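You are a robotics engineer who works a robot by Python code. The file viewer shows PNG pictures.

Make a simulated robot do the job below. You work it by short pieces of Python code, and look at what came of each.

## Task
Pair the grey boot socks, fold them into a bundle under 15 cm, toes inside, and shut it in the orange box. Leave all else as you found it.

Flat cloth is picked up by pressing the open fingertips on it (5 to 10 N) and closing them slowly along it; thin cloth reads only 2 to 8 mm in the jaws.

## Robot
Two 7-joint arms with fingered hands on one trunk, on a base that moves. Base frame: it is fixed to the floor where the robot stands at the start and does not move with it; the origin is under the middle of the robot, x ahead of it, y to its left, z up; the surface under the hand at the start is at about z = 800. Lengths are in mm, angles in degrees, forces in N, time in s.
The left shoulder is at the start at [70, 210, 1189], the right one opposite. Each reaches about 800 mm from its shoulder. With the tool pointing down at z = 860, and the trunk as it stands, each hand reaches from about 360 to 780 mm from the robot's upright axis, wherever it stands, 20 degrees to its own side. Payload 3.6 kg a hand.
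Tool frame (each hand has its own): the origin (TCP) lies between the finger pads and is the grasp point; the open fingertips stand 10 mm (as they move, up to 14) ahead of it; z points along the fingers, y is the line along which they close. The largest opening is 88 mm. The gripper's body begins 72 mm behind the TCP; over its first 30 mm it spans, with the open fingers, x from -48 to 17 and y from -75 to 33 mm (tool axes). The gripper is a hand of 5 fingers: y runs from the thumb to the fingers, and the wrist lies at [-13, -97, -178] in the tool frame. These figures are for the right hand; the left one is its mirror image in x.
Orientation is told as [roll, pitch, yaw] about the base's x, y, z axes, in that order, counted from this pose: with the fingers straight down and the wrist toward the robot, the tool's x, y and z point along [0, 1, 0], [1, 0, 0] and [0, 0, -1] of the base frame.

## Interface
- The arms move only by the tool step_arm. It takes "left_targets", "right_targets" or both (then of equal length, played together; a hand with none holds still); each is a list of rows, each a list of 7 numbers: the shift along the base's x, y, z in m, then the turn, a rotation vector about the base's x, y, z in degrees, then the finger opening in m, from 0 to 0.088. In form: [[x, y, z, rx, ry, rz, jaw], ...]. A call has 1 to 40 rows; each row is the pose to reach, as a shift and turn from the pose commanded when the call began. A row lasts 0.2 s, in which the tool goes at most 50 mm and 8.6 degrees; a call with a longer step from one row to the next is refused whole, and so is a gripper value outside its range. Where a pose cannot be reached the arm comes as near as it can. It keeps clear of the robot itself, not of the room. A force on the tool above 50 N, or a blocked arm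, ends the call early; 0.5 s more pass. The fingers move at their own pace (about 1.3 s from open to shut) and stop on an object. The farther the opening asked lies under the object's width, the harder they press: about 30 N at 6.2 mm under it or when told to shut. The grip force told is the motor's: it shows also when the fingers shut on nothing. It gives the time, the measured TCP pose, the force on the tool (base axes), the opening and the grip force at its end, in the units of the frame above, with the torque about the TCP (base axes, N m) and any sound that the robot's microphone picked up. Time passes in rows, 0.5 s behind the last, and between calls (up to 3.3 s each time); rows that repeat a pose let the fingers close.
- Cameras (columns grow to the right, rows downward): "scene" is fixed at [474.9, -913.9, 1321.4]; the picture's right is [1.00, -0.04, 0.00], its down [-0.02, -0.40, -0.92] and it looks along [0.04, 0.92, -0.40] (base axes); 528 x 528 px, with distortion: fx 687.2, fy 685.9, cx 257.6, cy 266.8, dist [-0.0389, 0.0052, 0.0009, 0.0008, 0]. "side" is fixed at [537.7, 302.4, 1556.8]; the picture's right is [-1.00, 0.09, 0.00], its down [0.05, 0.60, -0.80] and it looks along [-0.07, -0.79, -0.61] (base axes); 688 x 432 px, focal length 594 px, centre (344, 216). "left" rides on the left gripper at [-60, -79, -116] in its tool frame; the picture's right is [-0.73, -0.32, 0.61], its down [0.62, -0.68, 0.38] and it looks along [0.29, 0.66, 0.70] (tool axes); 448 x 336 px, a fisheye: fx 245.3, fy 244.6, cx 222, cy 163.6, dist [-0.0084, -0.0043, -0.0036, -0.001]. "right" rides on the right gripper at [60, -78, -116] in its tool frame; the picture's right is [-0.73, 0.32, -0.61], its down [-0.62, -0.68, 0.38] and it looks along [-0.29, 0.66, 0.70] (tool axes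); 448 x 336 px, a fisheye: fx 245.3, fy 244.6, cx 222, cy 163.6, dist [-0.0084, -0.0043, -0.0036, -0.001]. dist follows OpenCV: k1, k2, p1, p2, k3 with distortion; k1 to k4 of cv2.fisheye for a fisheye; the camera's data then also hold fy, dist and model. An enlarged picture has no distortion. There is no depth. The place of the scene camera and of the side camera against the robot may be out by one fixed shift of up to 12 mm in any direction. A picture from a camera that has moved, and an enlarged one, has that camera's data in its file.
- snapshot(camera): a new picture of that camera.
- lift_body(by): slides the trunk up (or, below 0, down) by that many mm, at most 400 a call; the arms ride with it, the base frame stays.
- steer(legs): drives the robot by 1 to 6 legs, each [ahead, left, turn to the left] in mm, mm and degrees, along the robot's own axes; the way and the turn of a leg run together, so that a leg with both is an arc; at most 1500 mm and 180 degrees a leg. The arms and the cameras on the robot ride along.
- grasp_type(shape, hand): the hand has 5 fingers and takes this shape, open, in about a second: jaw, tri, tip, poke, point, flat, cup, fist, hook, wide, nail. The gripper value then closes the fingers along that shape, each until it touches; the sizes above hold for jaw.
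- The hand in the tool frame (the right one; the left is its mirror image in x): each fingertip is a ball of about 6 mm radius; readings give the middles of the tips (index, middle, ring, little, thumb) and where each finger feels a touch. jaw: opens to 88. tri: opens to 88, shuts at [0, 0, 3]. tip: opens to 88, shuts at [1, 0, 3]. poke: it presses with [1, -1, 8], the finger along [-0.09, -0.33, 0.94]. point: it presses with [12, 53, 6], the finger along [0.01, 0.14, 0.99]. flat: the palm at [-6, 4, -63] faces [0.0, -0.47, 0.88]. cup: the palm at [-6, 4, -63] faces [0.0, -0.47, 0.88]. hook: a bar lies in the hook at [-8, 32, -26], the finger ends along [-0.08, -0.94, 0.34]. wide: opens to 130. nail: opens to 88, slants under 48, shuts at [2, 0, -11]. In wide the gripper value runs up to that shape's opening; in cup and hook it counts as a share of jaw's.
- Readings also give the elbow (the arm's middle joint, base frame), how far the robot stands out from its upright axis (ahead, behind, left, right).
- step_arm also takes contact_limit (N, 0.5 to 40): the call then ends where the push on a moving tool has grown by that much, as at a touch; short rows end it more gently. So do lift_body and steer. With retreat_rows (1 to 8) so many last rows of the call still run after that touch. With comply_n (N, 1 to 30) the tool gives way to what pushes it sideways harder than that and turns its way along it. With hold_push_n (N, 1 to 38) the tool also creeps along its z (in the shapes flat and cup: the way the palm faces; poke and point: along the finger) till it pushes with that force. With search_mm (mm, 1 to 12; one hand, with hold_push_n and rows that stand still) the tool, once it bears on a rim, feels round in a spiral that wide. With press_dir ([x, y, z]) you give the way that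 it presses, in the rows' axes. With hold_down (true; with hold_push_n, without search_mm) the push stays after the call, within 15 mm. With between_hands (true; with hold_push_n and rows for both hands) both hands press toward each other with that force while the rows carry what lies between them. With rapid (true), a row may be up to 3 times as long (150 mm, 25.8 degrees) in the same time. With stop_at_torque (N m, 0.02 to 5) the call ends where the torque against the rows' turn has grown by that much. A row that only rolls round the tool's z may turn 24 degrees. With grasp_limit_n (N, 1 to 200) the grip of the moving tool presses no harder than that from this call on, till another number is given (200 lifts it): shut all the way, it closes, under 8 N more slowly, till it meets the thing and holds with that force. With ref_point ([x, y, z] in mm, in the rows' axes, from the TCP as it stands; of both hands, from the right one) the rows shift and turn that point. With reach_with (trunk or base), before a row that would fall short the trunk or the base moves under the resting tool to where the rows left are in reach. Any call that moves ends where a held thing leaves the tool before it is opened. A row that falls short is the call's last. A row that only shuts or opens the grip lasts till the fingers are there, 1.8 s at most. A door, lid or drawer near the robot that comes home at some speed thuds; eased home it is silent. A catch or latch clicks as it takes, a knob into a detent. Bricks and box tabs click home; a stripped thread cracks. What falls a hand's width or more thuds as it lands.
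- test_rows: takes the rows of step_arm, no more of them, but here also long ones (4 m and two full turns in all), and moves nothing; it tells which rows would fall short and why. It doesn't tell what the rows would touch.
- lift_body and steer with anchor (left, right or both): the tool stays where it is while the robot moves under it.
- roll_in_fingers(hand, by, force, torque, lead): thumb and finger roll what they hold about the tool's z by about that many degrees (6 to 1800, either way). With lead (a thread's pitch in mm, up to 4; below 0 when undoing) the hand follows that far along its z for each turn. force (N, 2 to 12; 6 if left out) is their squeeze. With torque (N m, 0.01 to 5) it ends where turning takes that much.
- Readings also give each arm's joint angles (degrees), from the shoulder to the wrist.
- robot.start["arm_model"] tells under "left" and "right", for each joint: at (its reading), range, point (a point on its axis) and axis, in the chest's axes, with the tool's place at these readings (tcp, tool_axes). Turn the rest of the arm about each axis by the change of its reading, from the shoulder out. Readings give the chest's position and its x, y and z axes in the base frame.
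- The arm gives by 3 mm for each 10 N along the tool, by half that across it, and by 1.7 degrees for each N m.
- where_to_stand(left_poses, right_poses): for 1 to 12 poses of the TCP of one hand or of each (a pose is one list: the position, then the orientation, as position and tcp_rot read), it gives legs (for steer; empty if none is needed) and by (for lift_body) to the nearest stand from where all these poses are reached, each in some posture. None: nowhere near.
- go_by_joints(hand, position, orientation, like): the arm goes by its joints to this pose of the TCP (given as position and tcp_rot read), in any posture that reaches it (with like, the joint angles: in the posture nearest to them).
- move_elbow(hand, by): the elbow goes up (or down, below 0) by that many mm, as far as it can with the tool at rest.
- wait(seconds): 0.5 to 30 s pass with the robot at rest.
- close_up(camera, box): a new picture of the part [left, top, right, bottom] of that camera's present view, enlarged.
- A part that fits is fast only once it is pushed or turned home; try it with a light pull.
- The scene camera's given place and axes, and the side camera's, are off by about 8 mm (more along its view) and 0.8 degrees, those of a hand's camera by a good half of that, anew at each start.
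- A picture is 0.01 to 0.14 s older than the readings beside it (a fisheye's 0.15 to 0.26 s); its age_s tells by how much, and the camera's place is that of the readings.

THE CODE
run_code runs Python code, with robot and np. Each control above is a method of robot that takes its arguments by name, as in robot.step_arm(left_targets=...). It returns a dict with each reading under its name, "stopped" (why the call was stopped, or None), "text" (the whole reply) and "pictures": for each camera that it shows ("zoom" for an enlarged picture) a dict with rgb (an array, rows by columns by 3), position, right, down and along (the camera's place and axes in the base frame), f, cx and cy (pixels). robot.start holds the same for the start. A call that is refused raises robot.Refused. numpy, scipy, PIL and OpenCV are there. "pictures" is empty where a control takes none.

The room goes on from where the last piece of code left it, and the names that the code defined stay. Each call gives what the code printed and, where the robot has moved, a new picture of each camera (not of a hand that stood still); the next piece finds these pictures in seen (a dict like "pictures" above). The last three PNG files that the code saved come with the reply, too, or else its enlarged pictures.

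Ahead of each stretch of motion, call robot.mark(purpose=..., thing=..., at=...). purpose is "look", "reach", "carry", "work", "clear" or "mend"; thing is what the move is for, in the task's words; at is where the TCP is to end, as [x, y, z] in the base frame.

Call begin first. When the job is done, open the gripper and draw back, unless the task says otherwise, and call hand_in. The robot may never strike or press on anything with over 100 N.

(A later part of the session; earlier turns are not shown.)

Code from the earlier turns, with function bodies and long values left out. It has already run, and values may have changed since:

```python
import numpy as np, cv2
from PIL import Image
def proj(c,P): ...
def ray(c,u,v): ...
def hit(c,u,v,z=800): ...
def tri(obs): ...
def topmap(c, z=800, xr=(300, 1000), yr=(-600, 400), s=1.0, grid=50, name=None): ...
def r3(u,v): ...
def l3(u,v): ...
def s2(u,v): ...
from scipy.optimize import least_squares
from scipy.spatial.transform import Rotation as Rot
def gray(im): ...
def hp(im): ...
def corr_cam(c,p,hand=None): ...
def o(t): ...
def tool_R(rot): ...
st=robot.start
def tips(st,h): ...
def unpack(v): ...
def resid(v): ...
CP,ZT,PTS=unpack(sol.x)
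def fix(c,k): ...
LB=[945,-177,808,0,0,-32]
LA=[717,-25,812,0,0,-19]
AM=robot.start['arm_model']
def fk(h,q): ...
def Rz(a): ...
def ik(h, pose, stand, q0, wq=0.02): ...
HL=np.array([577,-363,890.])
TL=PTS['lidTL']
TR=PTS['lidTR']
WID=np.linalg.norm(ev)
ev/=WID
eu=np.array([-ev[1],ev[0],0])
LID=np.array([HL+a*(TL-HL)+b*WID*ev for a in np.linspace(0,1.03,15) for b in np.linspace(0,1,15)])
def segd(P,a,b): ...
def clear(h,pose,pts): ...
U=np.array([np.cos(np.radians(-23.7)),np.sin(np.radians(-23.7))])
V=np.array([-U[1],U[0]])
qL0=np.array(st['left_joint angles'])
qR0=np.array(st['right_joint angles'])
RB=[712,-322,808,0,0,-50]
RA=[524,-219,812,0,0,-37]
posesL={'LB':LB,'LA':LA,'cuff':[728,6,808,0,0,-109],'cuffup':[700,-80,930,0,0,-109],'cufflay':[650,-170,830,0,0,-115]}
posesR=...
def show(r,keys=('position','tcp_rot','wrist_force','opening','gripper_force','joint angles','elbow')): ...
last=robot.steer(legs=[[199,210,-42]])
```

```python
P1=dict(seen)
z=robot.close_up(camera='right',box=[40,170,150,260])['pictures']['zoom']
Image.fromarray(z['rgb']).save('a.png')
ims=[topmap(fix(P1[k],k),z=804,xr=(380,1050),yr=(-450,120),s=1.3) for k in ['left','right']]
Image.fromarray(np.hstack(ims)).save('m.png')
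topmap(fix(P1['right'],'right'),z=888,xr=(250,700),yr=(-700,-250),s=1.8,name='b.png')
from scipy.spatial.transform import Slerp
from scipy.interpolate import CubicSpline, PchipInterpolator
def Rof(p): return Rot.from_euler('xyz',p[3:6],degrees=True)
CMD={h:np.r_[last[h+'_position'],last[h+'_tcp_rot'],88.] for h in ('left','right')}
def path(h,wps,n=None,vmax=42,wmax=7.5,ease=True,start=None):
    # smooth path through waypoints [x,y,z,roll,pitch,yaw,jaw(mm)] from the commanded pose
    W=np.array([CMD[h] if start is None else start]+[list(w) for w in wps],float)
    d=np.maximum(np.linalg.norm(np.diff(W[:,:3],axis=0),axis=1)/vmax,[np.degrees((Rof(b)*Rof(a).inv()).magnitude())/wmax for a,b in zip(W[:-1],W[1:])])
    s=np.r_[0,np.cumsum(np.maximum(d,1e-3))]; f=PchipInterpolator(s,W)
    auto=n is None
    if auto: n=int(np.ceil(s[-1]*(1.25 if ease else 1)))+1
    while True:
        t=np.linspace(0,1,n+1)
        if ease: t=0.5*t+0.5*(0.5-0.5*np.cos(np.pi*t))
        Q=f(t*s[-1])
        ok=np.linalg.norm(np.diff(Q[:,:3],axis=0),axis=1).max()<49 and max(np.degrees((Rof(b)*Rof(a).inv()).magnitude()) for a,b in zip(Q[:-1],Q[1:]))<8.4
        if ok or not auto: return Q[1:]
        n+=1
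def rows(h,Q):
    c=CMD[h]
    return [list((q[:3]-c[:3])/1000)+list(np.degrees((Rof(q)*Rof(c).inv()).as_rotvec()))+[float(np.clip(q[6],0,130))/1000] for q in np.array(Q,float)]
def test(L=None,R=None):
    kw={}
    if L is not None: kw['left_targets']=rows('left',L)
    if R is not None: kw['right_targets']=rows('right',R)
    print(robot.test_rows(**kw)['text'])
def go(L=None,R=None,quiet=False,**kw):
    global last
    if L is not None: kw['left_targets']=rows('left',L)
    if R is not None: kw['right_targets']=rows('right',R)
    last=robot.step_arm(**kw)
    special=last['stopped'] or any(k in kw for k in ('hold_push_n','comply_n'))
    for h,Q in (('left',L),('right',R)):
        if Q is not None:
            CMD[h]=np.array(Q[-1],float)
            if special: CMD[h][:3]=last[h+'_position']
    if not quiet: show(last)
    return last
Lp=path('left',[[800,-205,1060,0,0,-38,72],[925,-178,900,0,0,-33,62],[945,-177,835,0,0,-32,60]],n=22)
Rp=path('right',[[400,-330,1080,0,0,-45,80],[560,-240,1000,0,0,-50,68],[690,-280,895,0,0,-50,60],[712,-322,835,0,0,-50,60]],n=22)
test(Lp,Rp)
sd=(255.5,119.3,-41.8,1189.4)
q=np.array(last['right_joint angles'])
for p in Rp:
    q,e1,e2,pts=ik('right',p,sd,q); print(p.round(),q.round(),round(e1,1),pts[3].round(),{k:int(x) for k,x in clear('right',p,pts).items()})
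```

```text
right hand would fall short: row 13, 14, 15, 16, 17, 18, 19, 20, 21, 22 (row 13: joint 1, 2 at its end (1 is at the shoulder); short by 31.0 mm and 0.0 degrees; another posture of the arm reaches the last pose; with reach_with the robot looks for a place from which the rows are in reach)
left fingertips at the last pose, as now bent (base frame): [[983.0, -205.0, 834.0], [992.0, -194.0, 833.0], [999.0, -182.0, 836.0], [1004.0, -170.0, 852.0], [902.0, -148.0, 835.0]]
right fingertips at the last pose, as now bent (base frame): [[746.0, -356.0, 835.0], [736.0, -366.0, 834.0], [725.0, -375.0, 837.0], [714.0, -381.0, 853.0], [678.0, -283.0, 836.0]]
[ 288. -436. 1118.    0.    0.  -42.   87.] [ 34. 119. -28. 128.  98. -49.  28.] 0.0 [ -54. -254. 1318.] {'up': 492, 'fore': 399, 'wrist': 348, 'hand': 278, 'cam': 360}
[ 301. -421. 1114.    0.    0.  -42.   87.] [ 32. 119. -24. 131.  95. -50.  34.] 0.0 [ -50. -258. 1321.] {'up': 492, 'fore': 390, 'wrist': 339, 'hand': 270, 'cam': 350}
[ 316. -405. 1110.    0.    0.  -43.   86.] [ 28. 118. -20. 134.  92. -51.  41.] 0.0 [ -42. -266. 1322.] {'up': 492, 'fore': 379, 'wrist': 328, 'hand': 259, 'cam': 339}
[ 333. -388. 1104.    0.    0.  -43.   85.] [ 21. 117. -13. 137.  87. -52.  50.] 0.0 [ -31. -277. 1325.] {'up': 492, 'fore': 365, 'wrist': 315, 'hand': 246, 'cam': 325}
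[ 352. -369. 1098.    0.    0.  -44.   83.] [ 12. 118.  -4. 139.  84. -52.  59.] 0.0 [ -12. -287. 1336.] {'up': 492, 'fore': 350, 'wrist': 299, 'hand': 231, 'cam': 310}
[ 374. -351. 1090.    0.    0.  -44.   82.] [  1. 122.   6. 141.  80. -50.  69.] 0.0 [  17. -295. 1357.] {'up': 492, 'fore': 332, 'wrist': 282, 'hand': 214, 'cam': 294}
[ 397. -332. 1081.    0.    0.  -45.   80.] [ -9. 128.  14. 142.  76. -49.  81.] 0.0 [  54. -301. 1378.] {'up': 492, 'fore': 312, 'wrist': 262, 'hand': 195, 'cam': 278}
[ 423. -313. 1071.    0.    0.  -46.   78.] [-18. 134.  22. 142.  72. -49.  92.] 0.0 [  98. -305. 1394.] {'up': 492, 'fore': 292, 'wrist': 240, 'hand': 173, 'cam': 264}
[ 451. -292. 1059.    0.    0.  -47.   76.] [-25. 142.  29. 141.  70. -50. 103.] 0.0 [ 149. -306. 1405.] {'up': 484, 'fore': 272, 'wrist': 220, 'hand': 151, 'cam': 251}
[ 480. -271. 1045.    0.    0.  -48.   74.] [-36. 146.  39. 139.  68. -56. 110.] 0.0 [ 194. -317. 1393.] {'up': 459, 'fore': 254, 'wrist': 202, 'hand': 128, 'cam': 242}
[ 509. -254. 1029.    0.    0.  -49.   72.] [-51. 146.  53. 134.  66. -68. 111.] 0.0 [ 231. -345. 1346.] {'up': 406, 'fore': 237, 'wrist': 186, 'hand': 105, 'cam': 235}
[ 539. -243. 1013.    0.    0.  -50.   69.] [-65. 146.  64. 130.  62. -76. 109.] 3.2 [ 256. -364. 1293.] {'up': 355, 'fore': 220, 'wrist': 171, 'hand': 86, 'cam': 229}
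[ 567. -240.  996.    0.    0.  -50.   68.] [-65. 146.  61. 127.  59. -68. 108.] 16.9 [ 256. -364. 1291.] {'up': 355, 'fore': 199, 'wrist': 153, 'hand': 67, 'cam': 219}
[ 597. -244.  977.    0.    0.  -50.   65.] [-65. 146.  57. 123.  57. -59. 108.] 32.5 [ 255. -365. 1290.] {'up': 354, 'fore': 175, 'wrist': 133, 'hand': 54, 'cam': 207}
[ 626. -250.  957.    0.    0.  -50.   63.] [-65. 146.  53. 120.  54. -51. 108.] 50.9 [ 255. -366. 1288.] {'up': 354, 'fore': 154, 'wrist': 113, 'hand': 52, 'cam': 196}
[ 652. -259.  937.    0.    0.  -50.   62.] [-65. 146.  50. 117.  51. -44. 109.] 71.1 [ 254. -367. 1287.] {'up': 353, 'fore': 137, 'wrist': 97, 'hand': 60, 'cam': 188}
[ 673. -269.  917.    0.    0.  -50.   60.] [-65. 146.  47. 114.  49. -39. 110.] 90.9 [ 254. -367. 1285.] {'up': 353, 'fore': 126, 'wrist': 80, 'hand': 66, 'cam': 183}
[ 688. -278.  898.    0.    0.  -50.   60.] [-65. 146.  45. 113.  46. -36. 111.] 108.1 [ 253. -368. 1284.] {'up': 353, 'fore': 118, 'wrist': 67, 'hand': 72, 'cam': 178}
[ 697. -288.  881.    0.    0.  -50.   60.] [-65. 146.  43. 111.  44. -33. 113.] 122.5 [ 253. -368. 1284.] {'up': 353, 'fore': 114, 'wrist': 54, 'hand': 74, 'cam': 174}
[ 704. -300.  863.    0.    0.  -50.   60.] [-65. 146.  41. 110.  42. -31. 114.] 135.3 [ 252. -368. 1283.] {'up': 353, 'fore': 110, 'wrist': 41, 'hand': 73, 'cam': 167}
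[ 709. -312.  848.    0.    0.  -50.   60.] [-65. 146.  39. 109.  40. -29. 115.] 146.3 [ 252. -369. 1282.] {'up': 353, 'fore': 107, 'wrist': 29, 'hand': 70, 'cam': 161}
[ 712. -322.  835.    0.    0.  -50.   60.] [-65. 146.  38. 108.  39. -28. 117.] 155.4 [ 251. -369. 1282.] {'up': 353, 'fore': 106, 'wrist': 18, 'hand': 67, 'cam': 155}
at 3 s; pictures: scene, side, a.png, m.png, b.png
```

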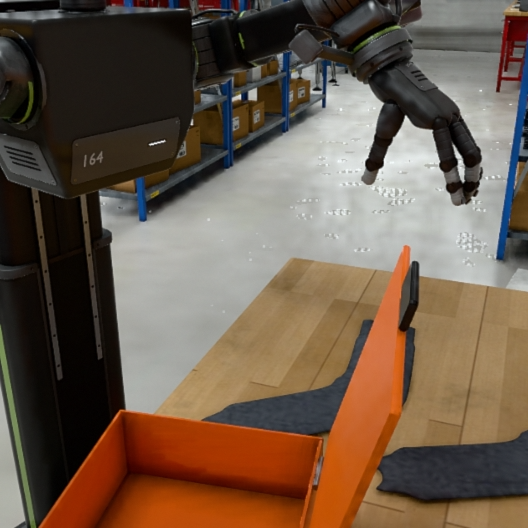

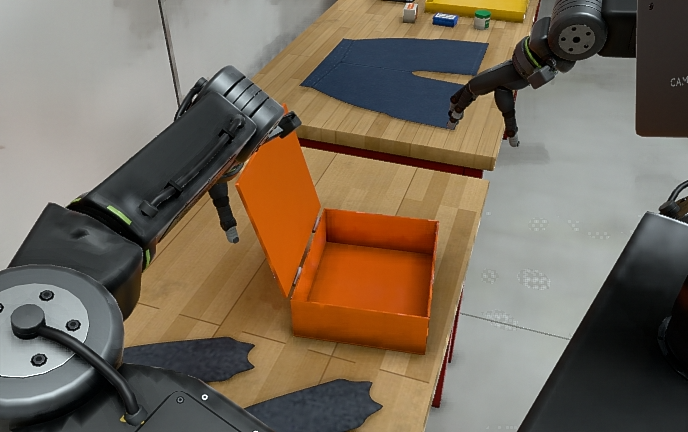

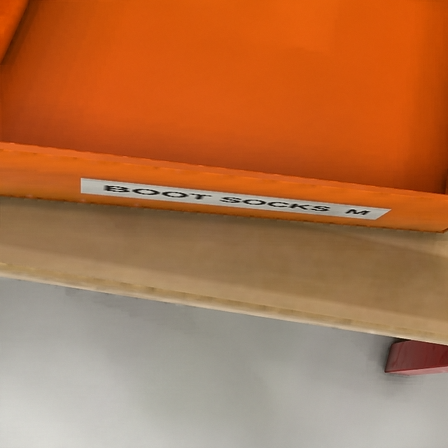

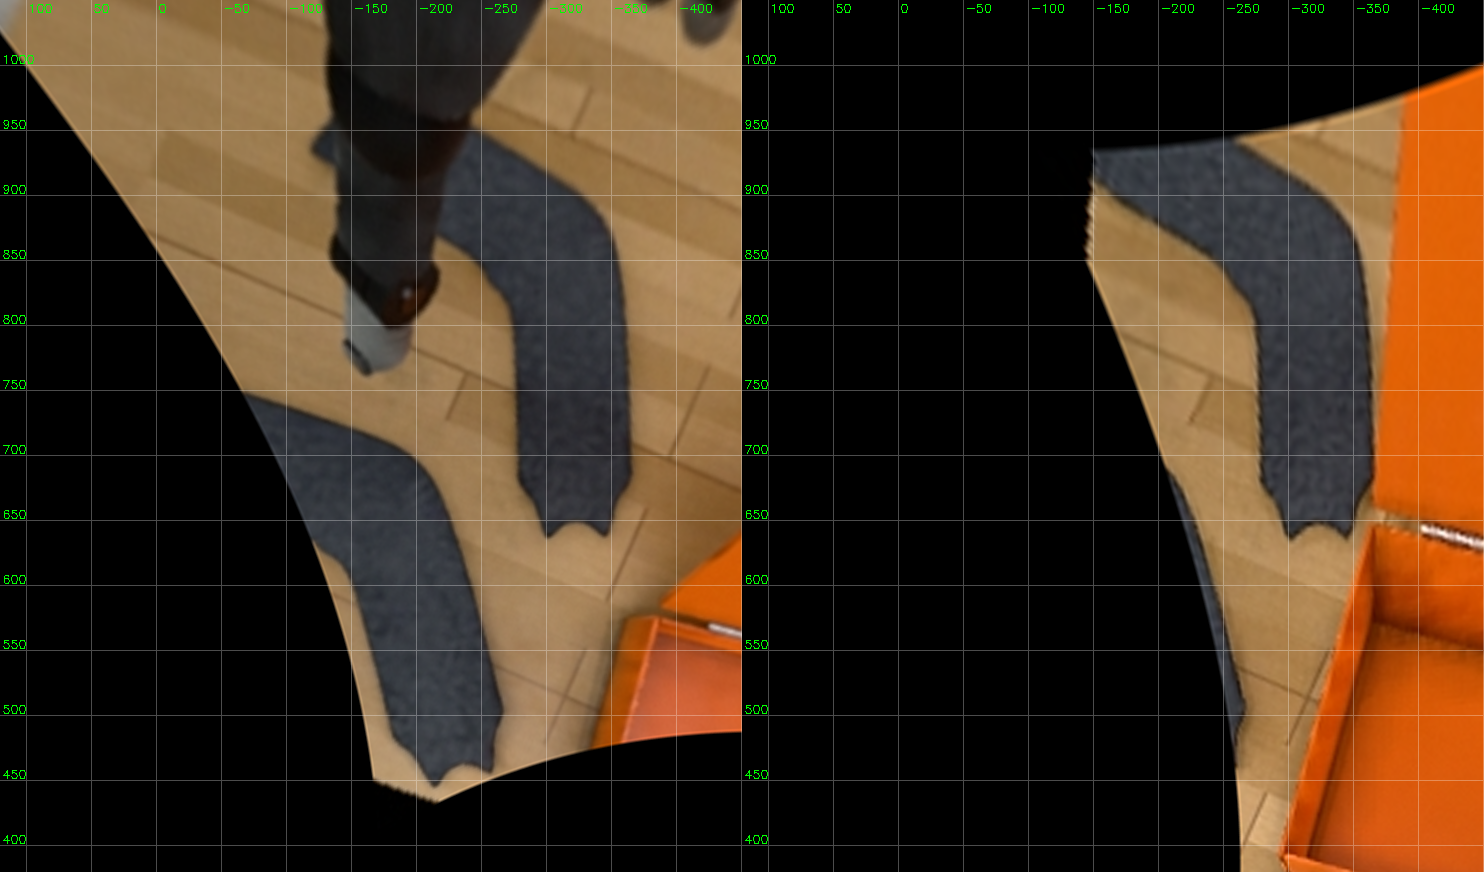

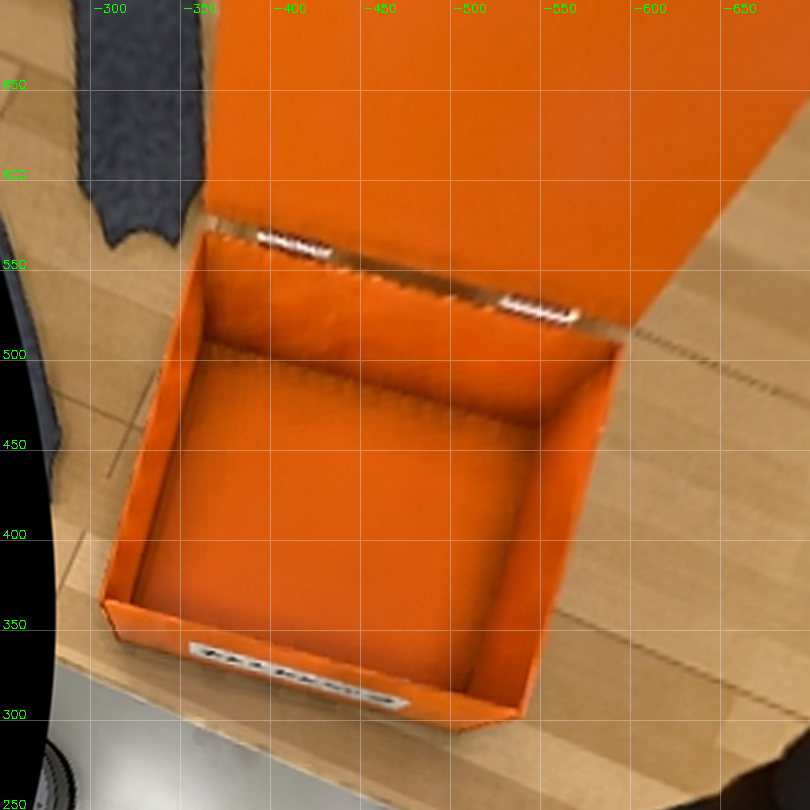

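```python
for wps in ([[360,-420,990,0,0,-40,80],[520,-260,945,0,0,-40,68],[670,-270,890,0,0,-48,60],[712,-322,835,0,0,-50,60]],
            [[380,-440,1020,0,0,-25,80],[520,-270,950,0,0,-20,68],[670,-270,890,0,0,-45,60],[712,-322,835,0,0,-50,60]],
            [[330,-380,980,0,0,-30,80],[480,-240,930,0,0,-30,68],[670,-270,890,0,0,-48,60],[712,-322,835,0,0,-50,60]]):
    Rp=path('right',wps,n=24); test(None,Rp)
q0=np.array(last['right_joint angles'])
for tgt in ([600,-210,930,0,0,-45],[680,-270,890,0,0,-50]):
    q1,e1,e2,pts=ik('right',tgt,sd,np.array([65,20,-88,90,35,-65,70.])); print(q1.round(),e1,pts[3].round())
    Rc=Rz(sd[2]); c=np.array([sd[0],sd[1],sd[3]])+Rc@np.array([6,-1.5,0])
    for t in np.linspace(0,1,11):
        p,Rm,pts=fk('right',q0+(q1-q0)*t); p=Rc@p+c; pts=pts@Rc.T+c
        e=Rot.from_matrix(Rc@Rm@np.array([[0,1,0],[1,0,0],[0,0,-1.]])).as_euler('xyz',degrees=True)
        print('  ',p.round(),e.round(),{k:int(x) for k,x in clear('right',np.r_[p,e],pts).items()})
```

```text
every row is in reach
right fingertips at the last pose, as now bent (base frame): [[746.0, -356.0, 835.0], [736.0, -366.0, 834.0], [725.0, -375.0, 837.0], [714.0, -381.0, 853.0], [678.0, -283.0, 836.0]]
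every row is in reach
right fingertips at the last pose, as now bent (base frame): [[746.0, -356.0, 835.0], [736.0, -366.0, 834.0], [725.0, -375.0, 837.0], [714.0, -381.0, 853.0], [678.0, -283.0, 836.0]]
right hand would fall short: row 10, 11, 12 (row 10: joint 4 at its end (1 is at the shoulder); short by 29.0 mm and 0.0 degrees; another posture of the arm reaches the last pose; with reach_with the robot looks for a place from which the rows are in reach)
right fingertips at the last pose, as now bent (base frame): [[746.0, -356.0, 835.0], [736.0, -366.0, 834.0], [725.0, -375.0, 837.0], [714.0, -381.0, 853.0], [678.0, -283.0, 836.0]]
[  93.   22. -109.  116.   48.  -80.  106.] 0.010031955165794026 [ 329. -350. 1198.]
   [ 279. -451. 1125.] [  0.  -0. -42.] {'up': 492, 'fore': 408, 'wrist': 356, 'hand': 286, 'cam': 368}
   [ 296. -447. 1083.] [  8.   3. -46.] {'up': 492, 'fore': 380, 'wrist': 331, 'hand': 261, 'cam': 341}
   [ 326. -435. 1044.] [ 15.   7. -48.] {'up': 492, 'fore': 343, 'wrist': 295, 'hand': 226, 'cam': 305}
   [ 365. -414. 1011.] [ 19.  11. -48.] {'up': 492, 'fore': 300, 'wrist': 253, 'hand': 185, 'cam': 263}
   [ 408. -387.  984.] [ 21.  15. -48.] {'up': 490, 'fore': 253, 'wrist': 209, 'hand': 143, 'cam': 218}
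   [ 451. -354.  964.] [ 21.  17. -47.] {'up': 472, 'fore': 209, 'wrist': 167, 'hand': 103, 'cam': 177}
   [ 491. -318.  950.] [ 19.  18. -47.] {'up': 422, 'fore': 171, 'wrist': 131, 'hand': 69, 'cam': 149}
   [ 525. -283.  940.] [ 15.  17. -46.] {'up': 372, 'fore': 145, 'wrist': 106, 'hand': 44, 'cam': 147}
   [ 554. -252.  933.] [ 10.  14. -46.] {'up': 326, 'fore': 143, 'wrist': 106, 'hand': 45, 'cam': 169}
   [ 578. -228.  930.] [  5.   8. -46.] {'up': 288, 'fore': 163, 'wrist': 126, 'hand': 64, 'cam': 203}
   [ 600. -210.  930.] [  0.   0. -45.] {'up': 257, 'fore': 184, 'wrist': 152, 'hand': 86, 'cam': 236}
[ 73.  17. -90.  88.  37. -80.  85.] 0.003165720164967522 [ 344. -325. 1102.]
   [ 279. -451. 1125.] [  0.  -0. -42.] {'up': 492, 'fore': 408, 'wrist': 356, 'hand': 286, 'cam': 368}
   [ 292. -466. 1087.] [  6.   1. -46.] {'up': 492, 'fore': 379, 'wrist': 330, 'hand': 261, 'cam': 339}
   [ 317. -473. 1045.] [ 11.   4. -49.] {'up': 492, 'fore': 341, 'wrist': 294, 'hand': 226, 'cam': 301}
   [ 352. -471. 1004.] [ 15.   8. -51.] {'up': 492, 'fore': 295, 'wrist': 249, 'hand': 183, 'cam': 255}
   [ 395. -460.  965.] [ 16.  11. -52.] {'up': 488, 'fore': 243, 'wrist': 198, 'hand': 134, 'cam': 203}
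   [ 443. -440.  933.] [ 16.  14. -52.] {'up': 465, 'fore': 188, 'wrist': 146, 'hand': 84, 'cam': 149}
   [ 493. -414.  908.] [ 14.  15. -52.] {'up': 410, 'fore': 135, 'wrist': 95, 'hand': 35, 'cam': 98}
   [ 543. -382.  890.] [ 11.  15. -52.] {'up': 356, 'fore': 88, 'wrist': 50, 'hand': -8, 'cam': 56}
   [ 591. -347.  882.] [  7.  12. -52.] {'up': 305, 'fore': 53, 'wrist': 13, 'hand': -31, 'cam': 67}
   [ 637. -309.  881.] [  3.   7. -51.] {'up': 261, 'fore': 63, 'wrist': 29, 'hand': 13, 'cam': 120}
   [ 680. -270.  890.] [  0.   0. -50.] {'up': 224, 'fore': 106, 'wrist': 86, 'hand': 74, 'cam': 184}
at 3 s; pictures: scene, side
```

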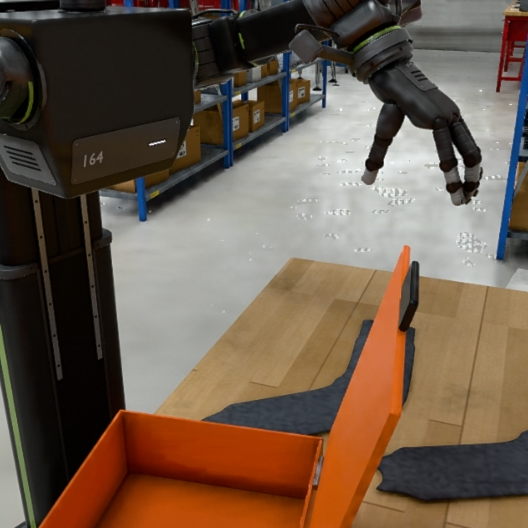

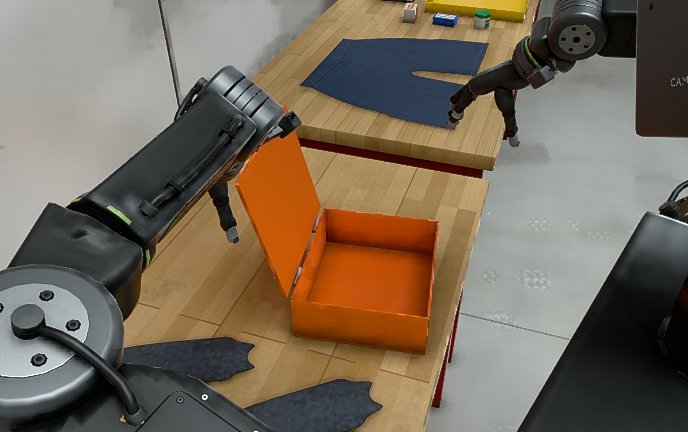

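```python
Lp=path('left',[[800,-205,1060,0,0,-38,72],[925,-178,900,0,0,-33,62],[943,-178,832,0,0,-32,60]],n=24)
Rp=path('right',[[365,-420,995,0,0,-40,80],[520,-250,950,0,0,-40,68],[675,-262,890,0,0,-48,60],[712,-319,832,0,0,-50,60]],n=24)
t=robot.test_rows(left_targets=rows('left',Lp),right_targets=rows('right',Rp))['text']; print(t)
if t.startswith('every row'):
    robot.mark(purpose='reach',thing='far grey boot sock',at=[943,-178,832])
    go(Lp,Rp); print(last['text'])
```

```text
every row is in reach
left fingertips at the last pose, as now bent (base frame): [[981.0, -206.0, 831.0], [990.0, -195.0, 830.0], [997.0, -183.0, 833.0], [1002.0, -171.0, 849.0], [900.0, -149.0, 832.0]]
right fingertips at the last pose, as now bent (base frame): [[746.0, -353.0, 832.0], [736.0, -363.0, 831.0], [725.0, -372.0, 834.0], [714.0, -378.0, 850.0], [678.0, -280.0, 833.0]]
t 9.0 stopped None
  left {'position': [942.1, -176.6, 833.5], 'tcp_rot': [-0.1, 0.0, -32.0], 'wrist_force': [0.4, 0.4, 0.2], 'opening': 57.6, 'gripper_force': 0.0, 'joint angles': [82.5, 24.0, -116.1, 49.6, 70.1, -36.1, 56.6], 'elbow': [729.4, 116.1, 1137.6]}
  right {'position': [711.1, -317.7, 832.1], 'tcp_rot': [-0.2, -0.1, -49.7], 'wrist_force': [-1.2, 0.4, 0.1], 'opening': 60.6, 'gripper_force': 0.0, 'joint angles': [82.7, 9.7, -113.6, 68.3, 50.2, -56.5, 89.1], 'elbow': [376.6, -302.3, 1137.7]}
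time: 9.0
left_position: [942.1, -176.6, 833.5]
left_tcp_rot: [-0.1, 0.0, -32.0]
left_wrist_force: [0.4, 0.4, 0.2]
left_ft_torque: [-0.02, -0.01, 0.01]
left_opening: 57.6
left_gripper_force: 0.0
left_shape: jaw
left_fingertips: [[-4.9, 36.6, 3.2], [10.1, 35.8, 2.8], [23.3, 36.6, 0.2], [35.5, 37.6, -13.0], [-0.1, -36.3, 2.2]]
left_joint angles: [82.5, 24.0, -116.1, 49.6, 70.1, -36.1, 56.6]
left_elbow: [729.4, 116.1, 1137.6]
right_position: [711.1, -317.7, 832.1]
right_tcp_rot: [-0.2, -0.1, -49.7]
right_wrist_force: [-1.2, 0.4, 0.1]
right_ft_torque: [0.0, -0.01, 0.0]
right_opening: 60.6
right_gripper_force: 0.0
right_shape: jaw
right_fingertips: [[5.1, 35.2, 3.9], [-9.0, 36.4, 2.9], [-23.3, 36.7, -0.4], [-34.8, 35.2, -10.0], [0.0, -36.1, 2.0]]
right_joint angles: [82.7, 9.7, -113.6, 68.3, 50.2, -56.5, 89.1]
right_elbow: [376.6, -302.3, 1137.7]
left joints allow a turn about the tool's z of: [10.0, -40.0]
right joints allow a turn about the tool's z of: [50.0, -40.0]
trunk travel left (down, up): [-725.0, 215.0]
robot x, y, heading: [255.5, 119.4, -41.8]
stands out: [770.0, 267.0, 386.0, 311.0]
chest position: [259.5, 118.6, 1188.1]
chest axes: [[0.7459, -0.666, -0.0039], [0.666, 0.746, -0.0006], [0.0033, -0.0021, 1.0]]
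at 9 s; pictures: scene, right, left, side
```

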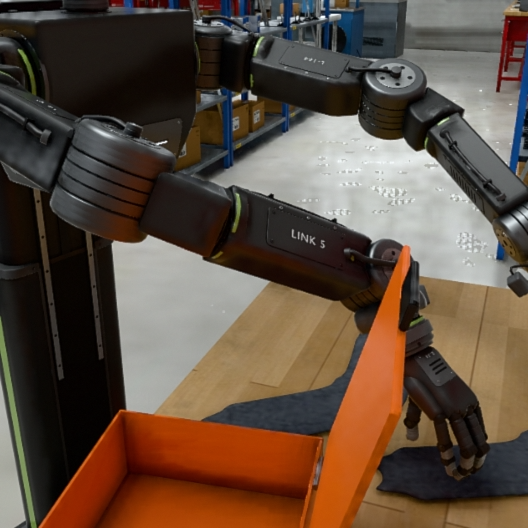

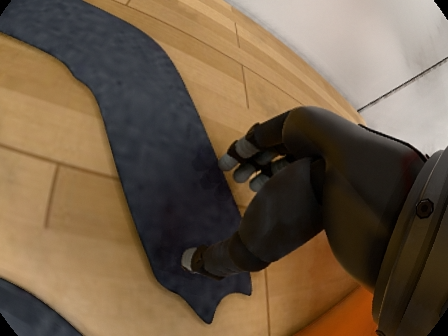

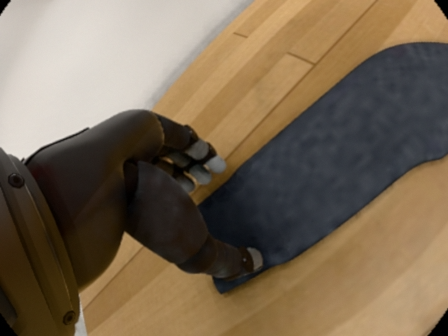

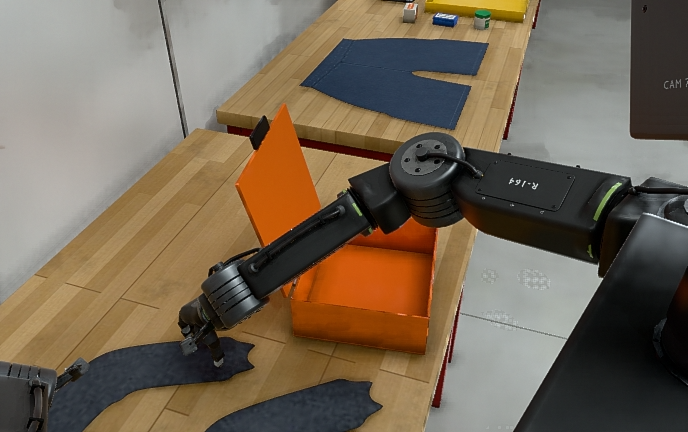

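```python
def mapt(k,z=804,xr=(600,1050),yr=(-420,-50),s=2,pic=None,marks=(),grid=50):
    c=(pic or seen)[k]; im=topmap(fix(c,k),z=z,xr=xr,yr=yr,s=s,grid=grid)
    for p in marks: cv2.circle(im,(int((yr[1]-p[1])*s),int((xr[1]-p[0])*s)),int(6*s),(255,0,0),1)
    return im
mk=list(tips(last,'left'))+list(tips(last,'right'))
Image.fromarray(np.hstack([mapt(k,marks=mk) for k in('left','right')])).save('m.png')
```

```text
at 9 s; pictures: m.png
```

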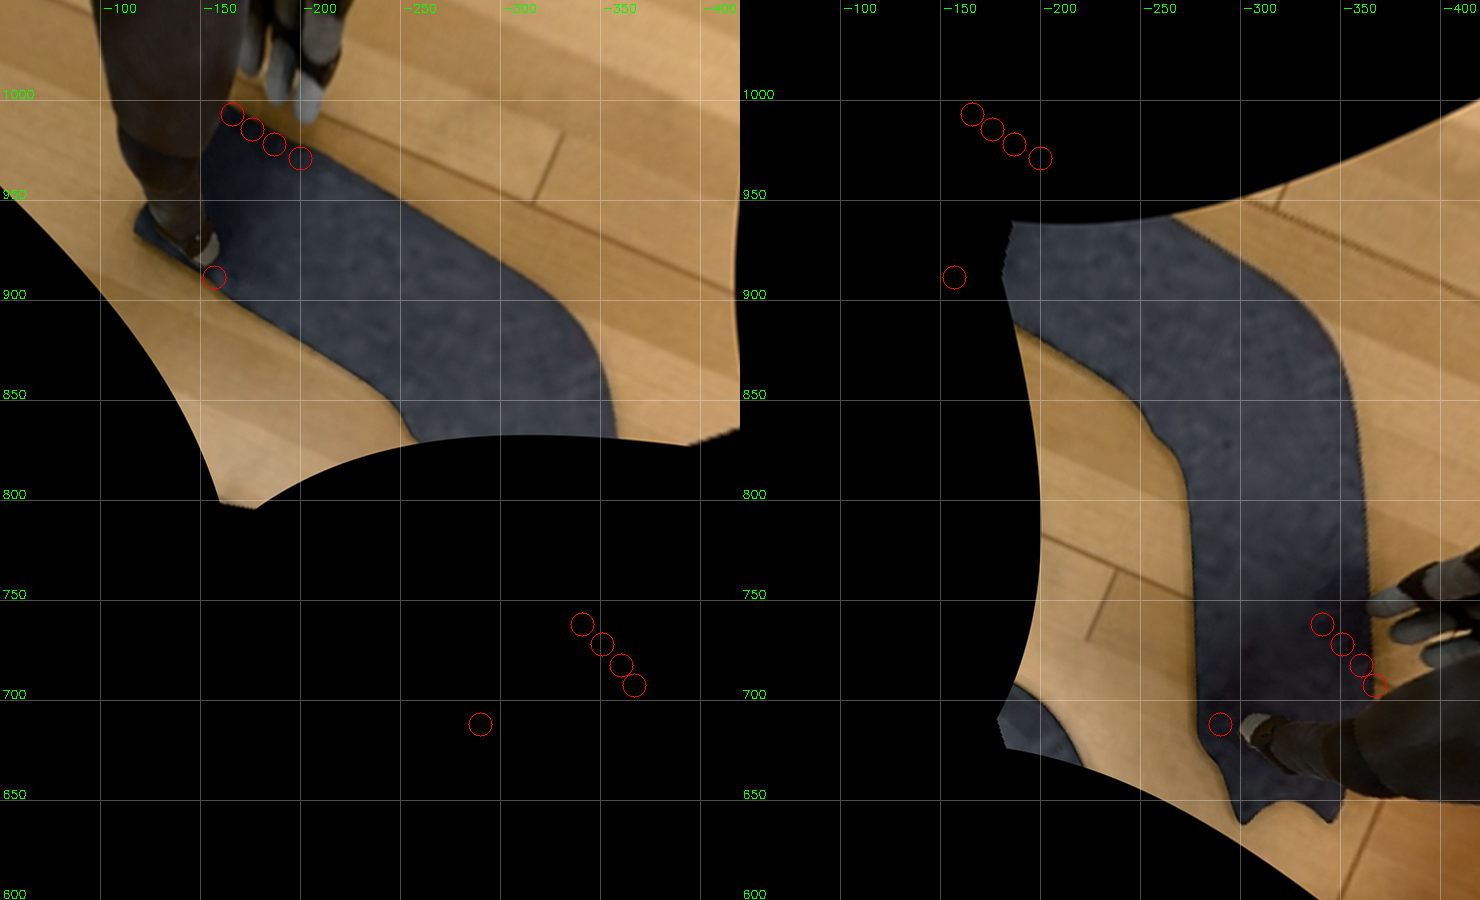

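```python
def still(h,n,jaw=None,dz=0,nz=1):
    c=CMD[h].copy(); Q=np.tile(c,(n,1))
    if jaw is not None: Q[:,6]=np.linspace(c[6],jaw,n+1)[1:]
    Q[:,2]+=dz*np.minimum(np.arange(1,n+1)/nz,1)
    return Q
robot.mark(purpose='reach',thing='far grey boot sock',at=[943,-178,812])
go(still('left',8,dz=-12,nz=2),still('right',8,dz=-11,nz=2),hold_push_n=7); print(last['text'])
if abs(last['left_wrist_force'][2])>4 and abs(last['right_wrist_force'][2])>4:
    go(np.r_[still('left',12,jaw=0),still('left',2,jaw=0)*[1,1,1,1,1,1,0]],np.r_[still('right',12,jaw=0),still('right',2,jaw=0)*[1,1,1,1,1,1,0]],hold_push_n=7); print(last['text'])
```

```text
t 11.1 stopped None
  left {'position': [942.6, -176.5, 810.8], 'tcp_rot': [-0.1, -0.4, -32.1], 'wrist_force': [-0.5, -0.2, 9.1], 'opening': 61.4, 'gripper_force': 0.1, 'joint angles': [78.5, 21.6, -115.1, 43.6, 70.5, -33.4, 54.5], 'elbow': [720.1, 109.9, 1119.8]}
  right {'position': [711.1, -318.8, 809.8], 'tcp_rot': [-0.1, -0.3, -49.7], 'wrist_force': [0.7, -0.2, 8.2], 'opening': 58.4, 'gripper_force': 0.1, 'joint angles': [79.5, 8.2, -113.7, 64.2, 48.2, -54.3, 89.1], 'elbow': [378.6, -293.9, 1121.8]}
   left_mean force [0.02, -0.1, 3.73]
   right_mean force [0.43, -0.31, 3.25]
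time: 11.1
left_position: [942.6, -176.5, 810.8]
left_tcp_rot: [-0.1, -0.4, -32.1]
left_wrist_force: [-0.5, -0.2, 9.1]
left_mean force: [0.02, -0.1, 3.73]
left_ft_torque: [-0.01, -0.09, -0.02]
left_opening: 61.4
left_gripper_force: 0.1
left_shape: jaw
left_fingertips: [[-4.9, 36.6, 3.2], [10.1, 35.8, 2.8], [23.3, 36.6, 0.2], [35.5, 37.6, -13.0], [-0.8, -36.0, 4.1]]
left_joint angles: [78.5, 21.6, -115.1, 43.6, 70.5, -33.4, 54.5]
left_elbow: [720.1, 109.9, 1119.8]
right_position: [711.1, -318.8, 809.8]
right_tcp_rot: [-0.1, -0.3, -49.7]
right_wrist_force: [0.7, -0.2, 8.2]
right_mean force: [0.43, -0.31, 3.25]
right_ft_torque: [-0.02, 0.01, 0.0]
right_opening: 58.4
right_gripper_force: 0.1
right_shape: jaw
right_fingertips: [[4.9, 36.6, 2.8], [-9.0, 36.4, 2.9], [-23.3, 36.7, -0.4], [-34.8, 35.2, -10.0], [0.3, -36.9, 1.7]]
right_joint angles: [79.5, 8.2, -113.7, 64.2, 48.2, -54.3, 89.1]
right_elbow: [378.6, -293.9, 1121.8]
left joints allow a turn about the tool's z of: [10.0, -30.0]
right joints allow a turn about the tool's z of: [50.0, -40.0]
trunk travel left (down, up): [-725.0, 215.0]
robot x, y, heading: [255.5, 119.4, -41.8]
stands out: [770.0, 267.0, 371.0, 304.0]
chest position: [257.5, 121.1, 1187.8]
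chest axes: [[0.7459, -0.666, -0.0015], [0.666, 0.7459, -0.0002], [0.0012, -0.0009, 1.0]]
t 18.7 stopped None
  left {'position': [942.3, -177.0, 809.4], 'tcp_rot': [-0.1, -0.3, -32.1], 'wrist_force': [-0.4, -1.1, 6.4], 'opening': 4.7, 'gripper_force': 30.2, 'joint angles': [78.4, 21.5, -114.6, 43.4, 70.6, -33.5, 54.0], 'elbow': [722.6, 105.7, 1119.2]}
  right {'position': [710.7, -319.1, 809.9], 'tcp_rot': [0.0, -0.4, -49.7], 'wrist_force': [-1.3, -0.4, 8.9], 'opening': 4.2, 'gripper_force': 30.2, 'joint angles': [79.4, 8.4, -113.5, 64.4, 48.0, -54.5, 89.1], 'elbow': [376.8, -297.1, 1119.3]}
   left_mean force [0.41, -0.29, 6.57]
   right_mean force [-0.07, -0.39, 7.0]
time: 18.7
left_position: [942.3, -177.0, 809.4]
left_tcp_rot: [-0.1, -0.3, -32.1]
left_wrist_force: [-0.4, -1.1, 6.4]
left_mean force: [0.41, -0.29, 6.57]
left_ft_torque: [-0.05, -0.09, 0.03]
left_opening: 4.7
left_gripper_force: 30.2
left_shape: jaw
left_fingertips: [[-4.3, 9.1, 3.7], [9.3, 8.0, 2.1], [22.5, 4.6, -0.6], [36.2, 6.0, -10.0], [-1.6, -3.6, 0.5]]
left_joint angles: [78.4, 21.5, -114.6, 43.4, 70.6, -33.5, 54.0]
left_elbow: [722.6, 105.7, 1119.2]
right_position: [710.7, -319.1, 809.9]
right_tcp_rot: [0.0, -0.4, -49.7]
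right_wrist_force: [-1.3, -0.4, 8.9]
right_mean force: [-0.07, -0.39, 7.0]
right_ft_torque: [0.01, -0.11, -0.02]
right_opening: 4.2
right_gripper_force: 30.2
right_shape: jaw
right_fingertips: [[6.4, 9.5, 2.8], [-11.5, 7.0, 1.6], [-22.6, 2.7, 0.9], [-35.9, 4.8, -9.2], [1.2, -1.8, 0.0]]
right_joint angles: [79.4, 8.4, -113.5, 64.4, 48.0, -54.5, 89.1]
right_elbow: [376.8, -297.1, 1119.3]
left joints allow a turn about the tool's z of: [10.0, -30.0]
right joints allow a turn about the tool's z of: [50.0, -40.0]
trunk travel left (down, up): [-725.0, 215.0]
robot x, y, heading: [255.5, 119.3, -41.8]
stands out: [754.0, 267.0, 370.0, 306.0]
chest position: [257.3, 120.9, 1187.7]
chest axes: [[0.7459, -0.6661, -0.0015], [0.6661, 0.7459, 0.0], [0.0011, -0.001, 1.0]]
at 19 s; pictures: scene, right, left, side
```

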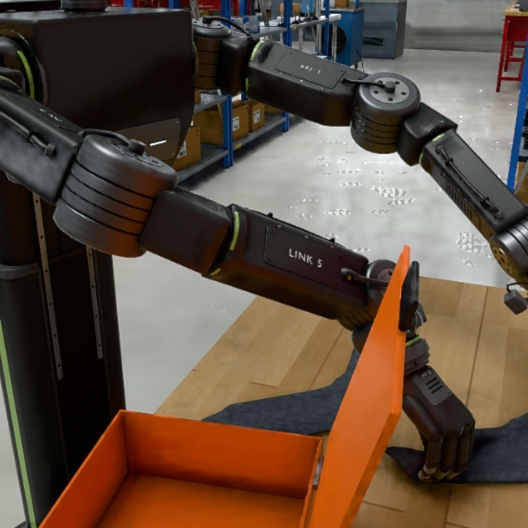

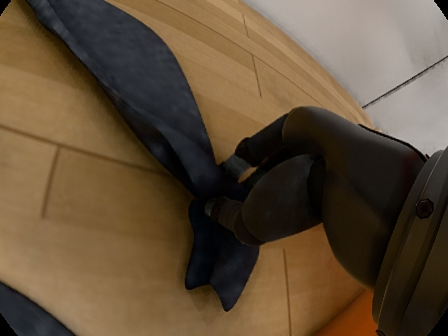

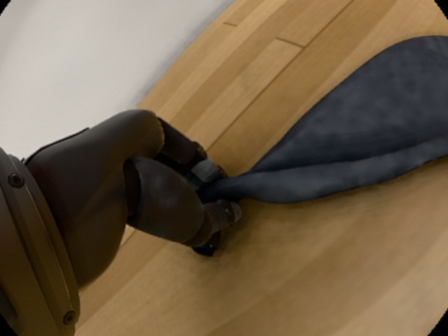

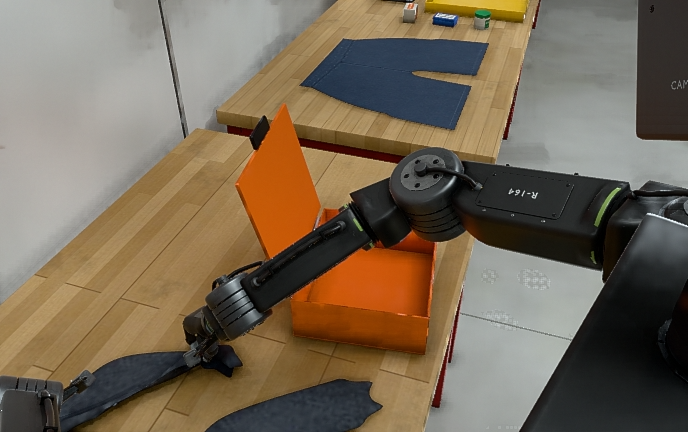

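```python
CMD['left'][6]=0; CMD['right'][6]=0
Bt=np.array([638.5,-323]); At=np.array([452,-236.])
def BtoA(p,t,z,off=(0,0)):
    # both pinches ride on one rigid motion
    pl=np.array([942.3,-177]); pr=np.array([710.7,-319.1]); m0=(pl+pr)/2
    m1=At+Rz(13.1)[:2,:2]@(m0-Bt); m=m0+(m1+np.array(off)-m0)*t
    return np.r_[m+Rz(13.1*t)[:2,:2]@(np.array(p)-m0),z]
pl=[942.3,-177]; pr=[710.7,-319.1]
ks=[(0.05,850),(0.3,900),(0.65,905),(1,875)]
Lp=path('left',[list(BtoA(pl,t,z,(30,-30)))+[0,0,-32+13.1*t,0] for t,z in ks],n=16)
Rp=path('right',[list(BtoA(pr,t,z,(30,-30)))+[0,0,-50+13.1*t,0] for t,z in ks],n=16)
print(Lp[-1],Rp[-1], np.linalg.norm(Lp[:,:3]-Rp[:,:3],axis=1).round())
t=robot.test_rows(left_targets=rows('left',Lp),right_targets=rows('right',Rp))['text']; print(t)
if t.startswith('every row'):
    robot.mark(purpose='carry',thing='far grey boot sock onto the near one',at=[715,-25,815])
    go(Lp,Rp)
```

```text
[744.80280797 -54.94284158 875.           0.           0.
 -18.9          0.        ] [ 551.43712474 -245.83726933  875.            0.            0.
  -36.9           0.        ] [271. 271. 271. 270. 269. 268. 268. 268. 269. 270. 270. 271. 271. 271.
 272. 272.]
every row is in reach
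left fingertips at the last pose, as now bent (base frame): [[753.0, -61.0, 869.0], [756.0, -48.0, 870.0], [757.0, -34.0, 872.0], [763.0, -22.0, 882.0], [742.0, -53.0, 871.0]]
right fingertips at the last pose, as now bent (base frame): [[564.0, -247.0, 869.0], [550.0, -258.0, 870.0], [541.0, -266.0, 871.0], [534.0, -277.0, 882.0], [552.0, -244.0, 872.0]]
t 23.3 stopped None
  left {'position': [745.5, -54.4, 872.1], 'tcp_rot': [-0.2, 0.2, -19.3], 'wrist_force': [-0.6, -0.2, -0.3], 'opening': 2.4, 'gripper_force': 30.4, 'joint angles': [92.5, 46.6, -120.9, 120.7, 37.7, -75.0, 113.3], 'elbow': [755.3, 231.4, 1184.3]}
  right {'position': [552.6, -245.1, 873.6], 'tcp_rot': [0.1, -0.3, -37.1], 'wrist_force': [-0.6, 0.6, 1.1], 'opening': 2.1, 'gripper_force': 30.1, 'joint angles': [89.6, 34.2, -117.7, 121.0, 34.1, -68.9, 101.4], 'elbow': [267.2, -371.2, 1167.8]}
at 23 s; pictures: scene, right, left, side
```

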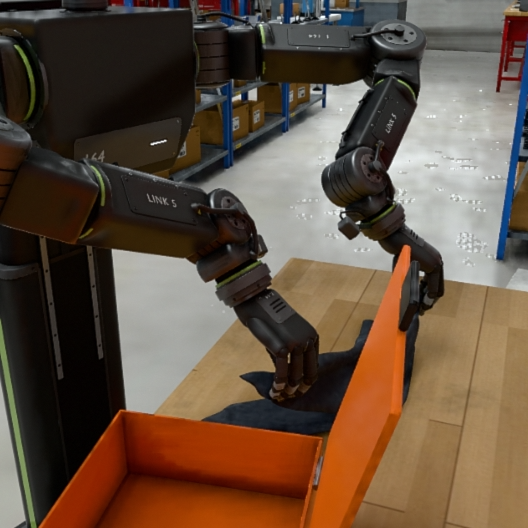

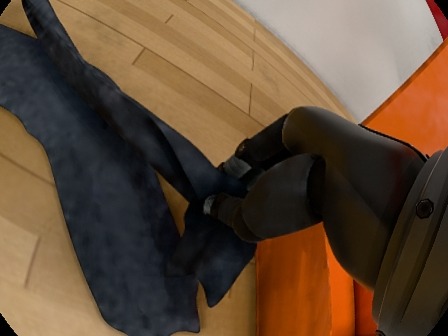

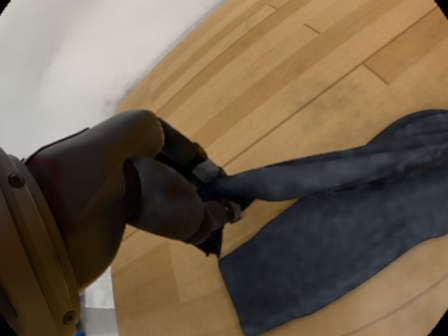

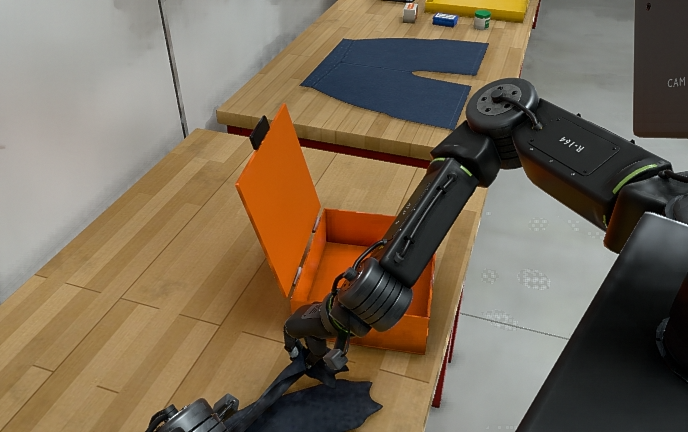

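```python
def big(k,f=3,pic=None):
    a=(pic or seen)[k]['rgb']; a=(255*(a/255.)**0.65).astype(np.uint8)
    return np.array(Image.fromarray(a).resize((int(a.shape[1]*f),int(a.shape[0]*f)),Image.LANCZOS))
def zoom(k,box,g=0.65):
    z=robot.close_up(camera=k,box=box)['pictures']['zoom']; z['show']=(255*(z['rgb']/255.)**g).astype(np.uint8); return z
Image.fromarray(np.hstack([big('left',2),big('right',2)])).save('a.png')
za=zoom('scene',[200,290,420,450]); zb=zoom('side',[190,310,400,432])
Image.fromarray(za['show']).resize((1056,1056),Image.LANCZOS).save('b.png'); Image.fromarray(zb['show']).save('c.png')
```

```text
at 23 s; pictures: a.png, b.png, c.png
```

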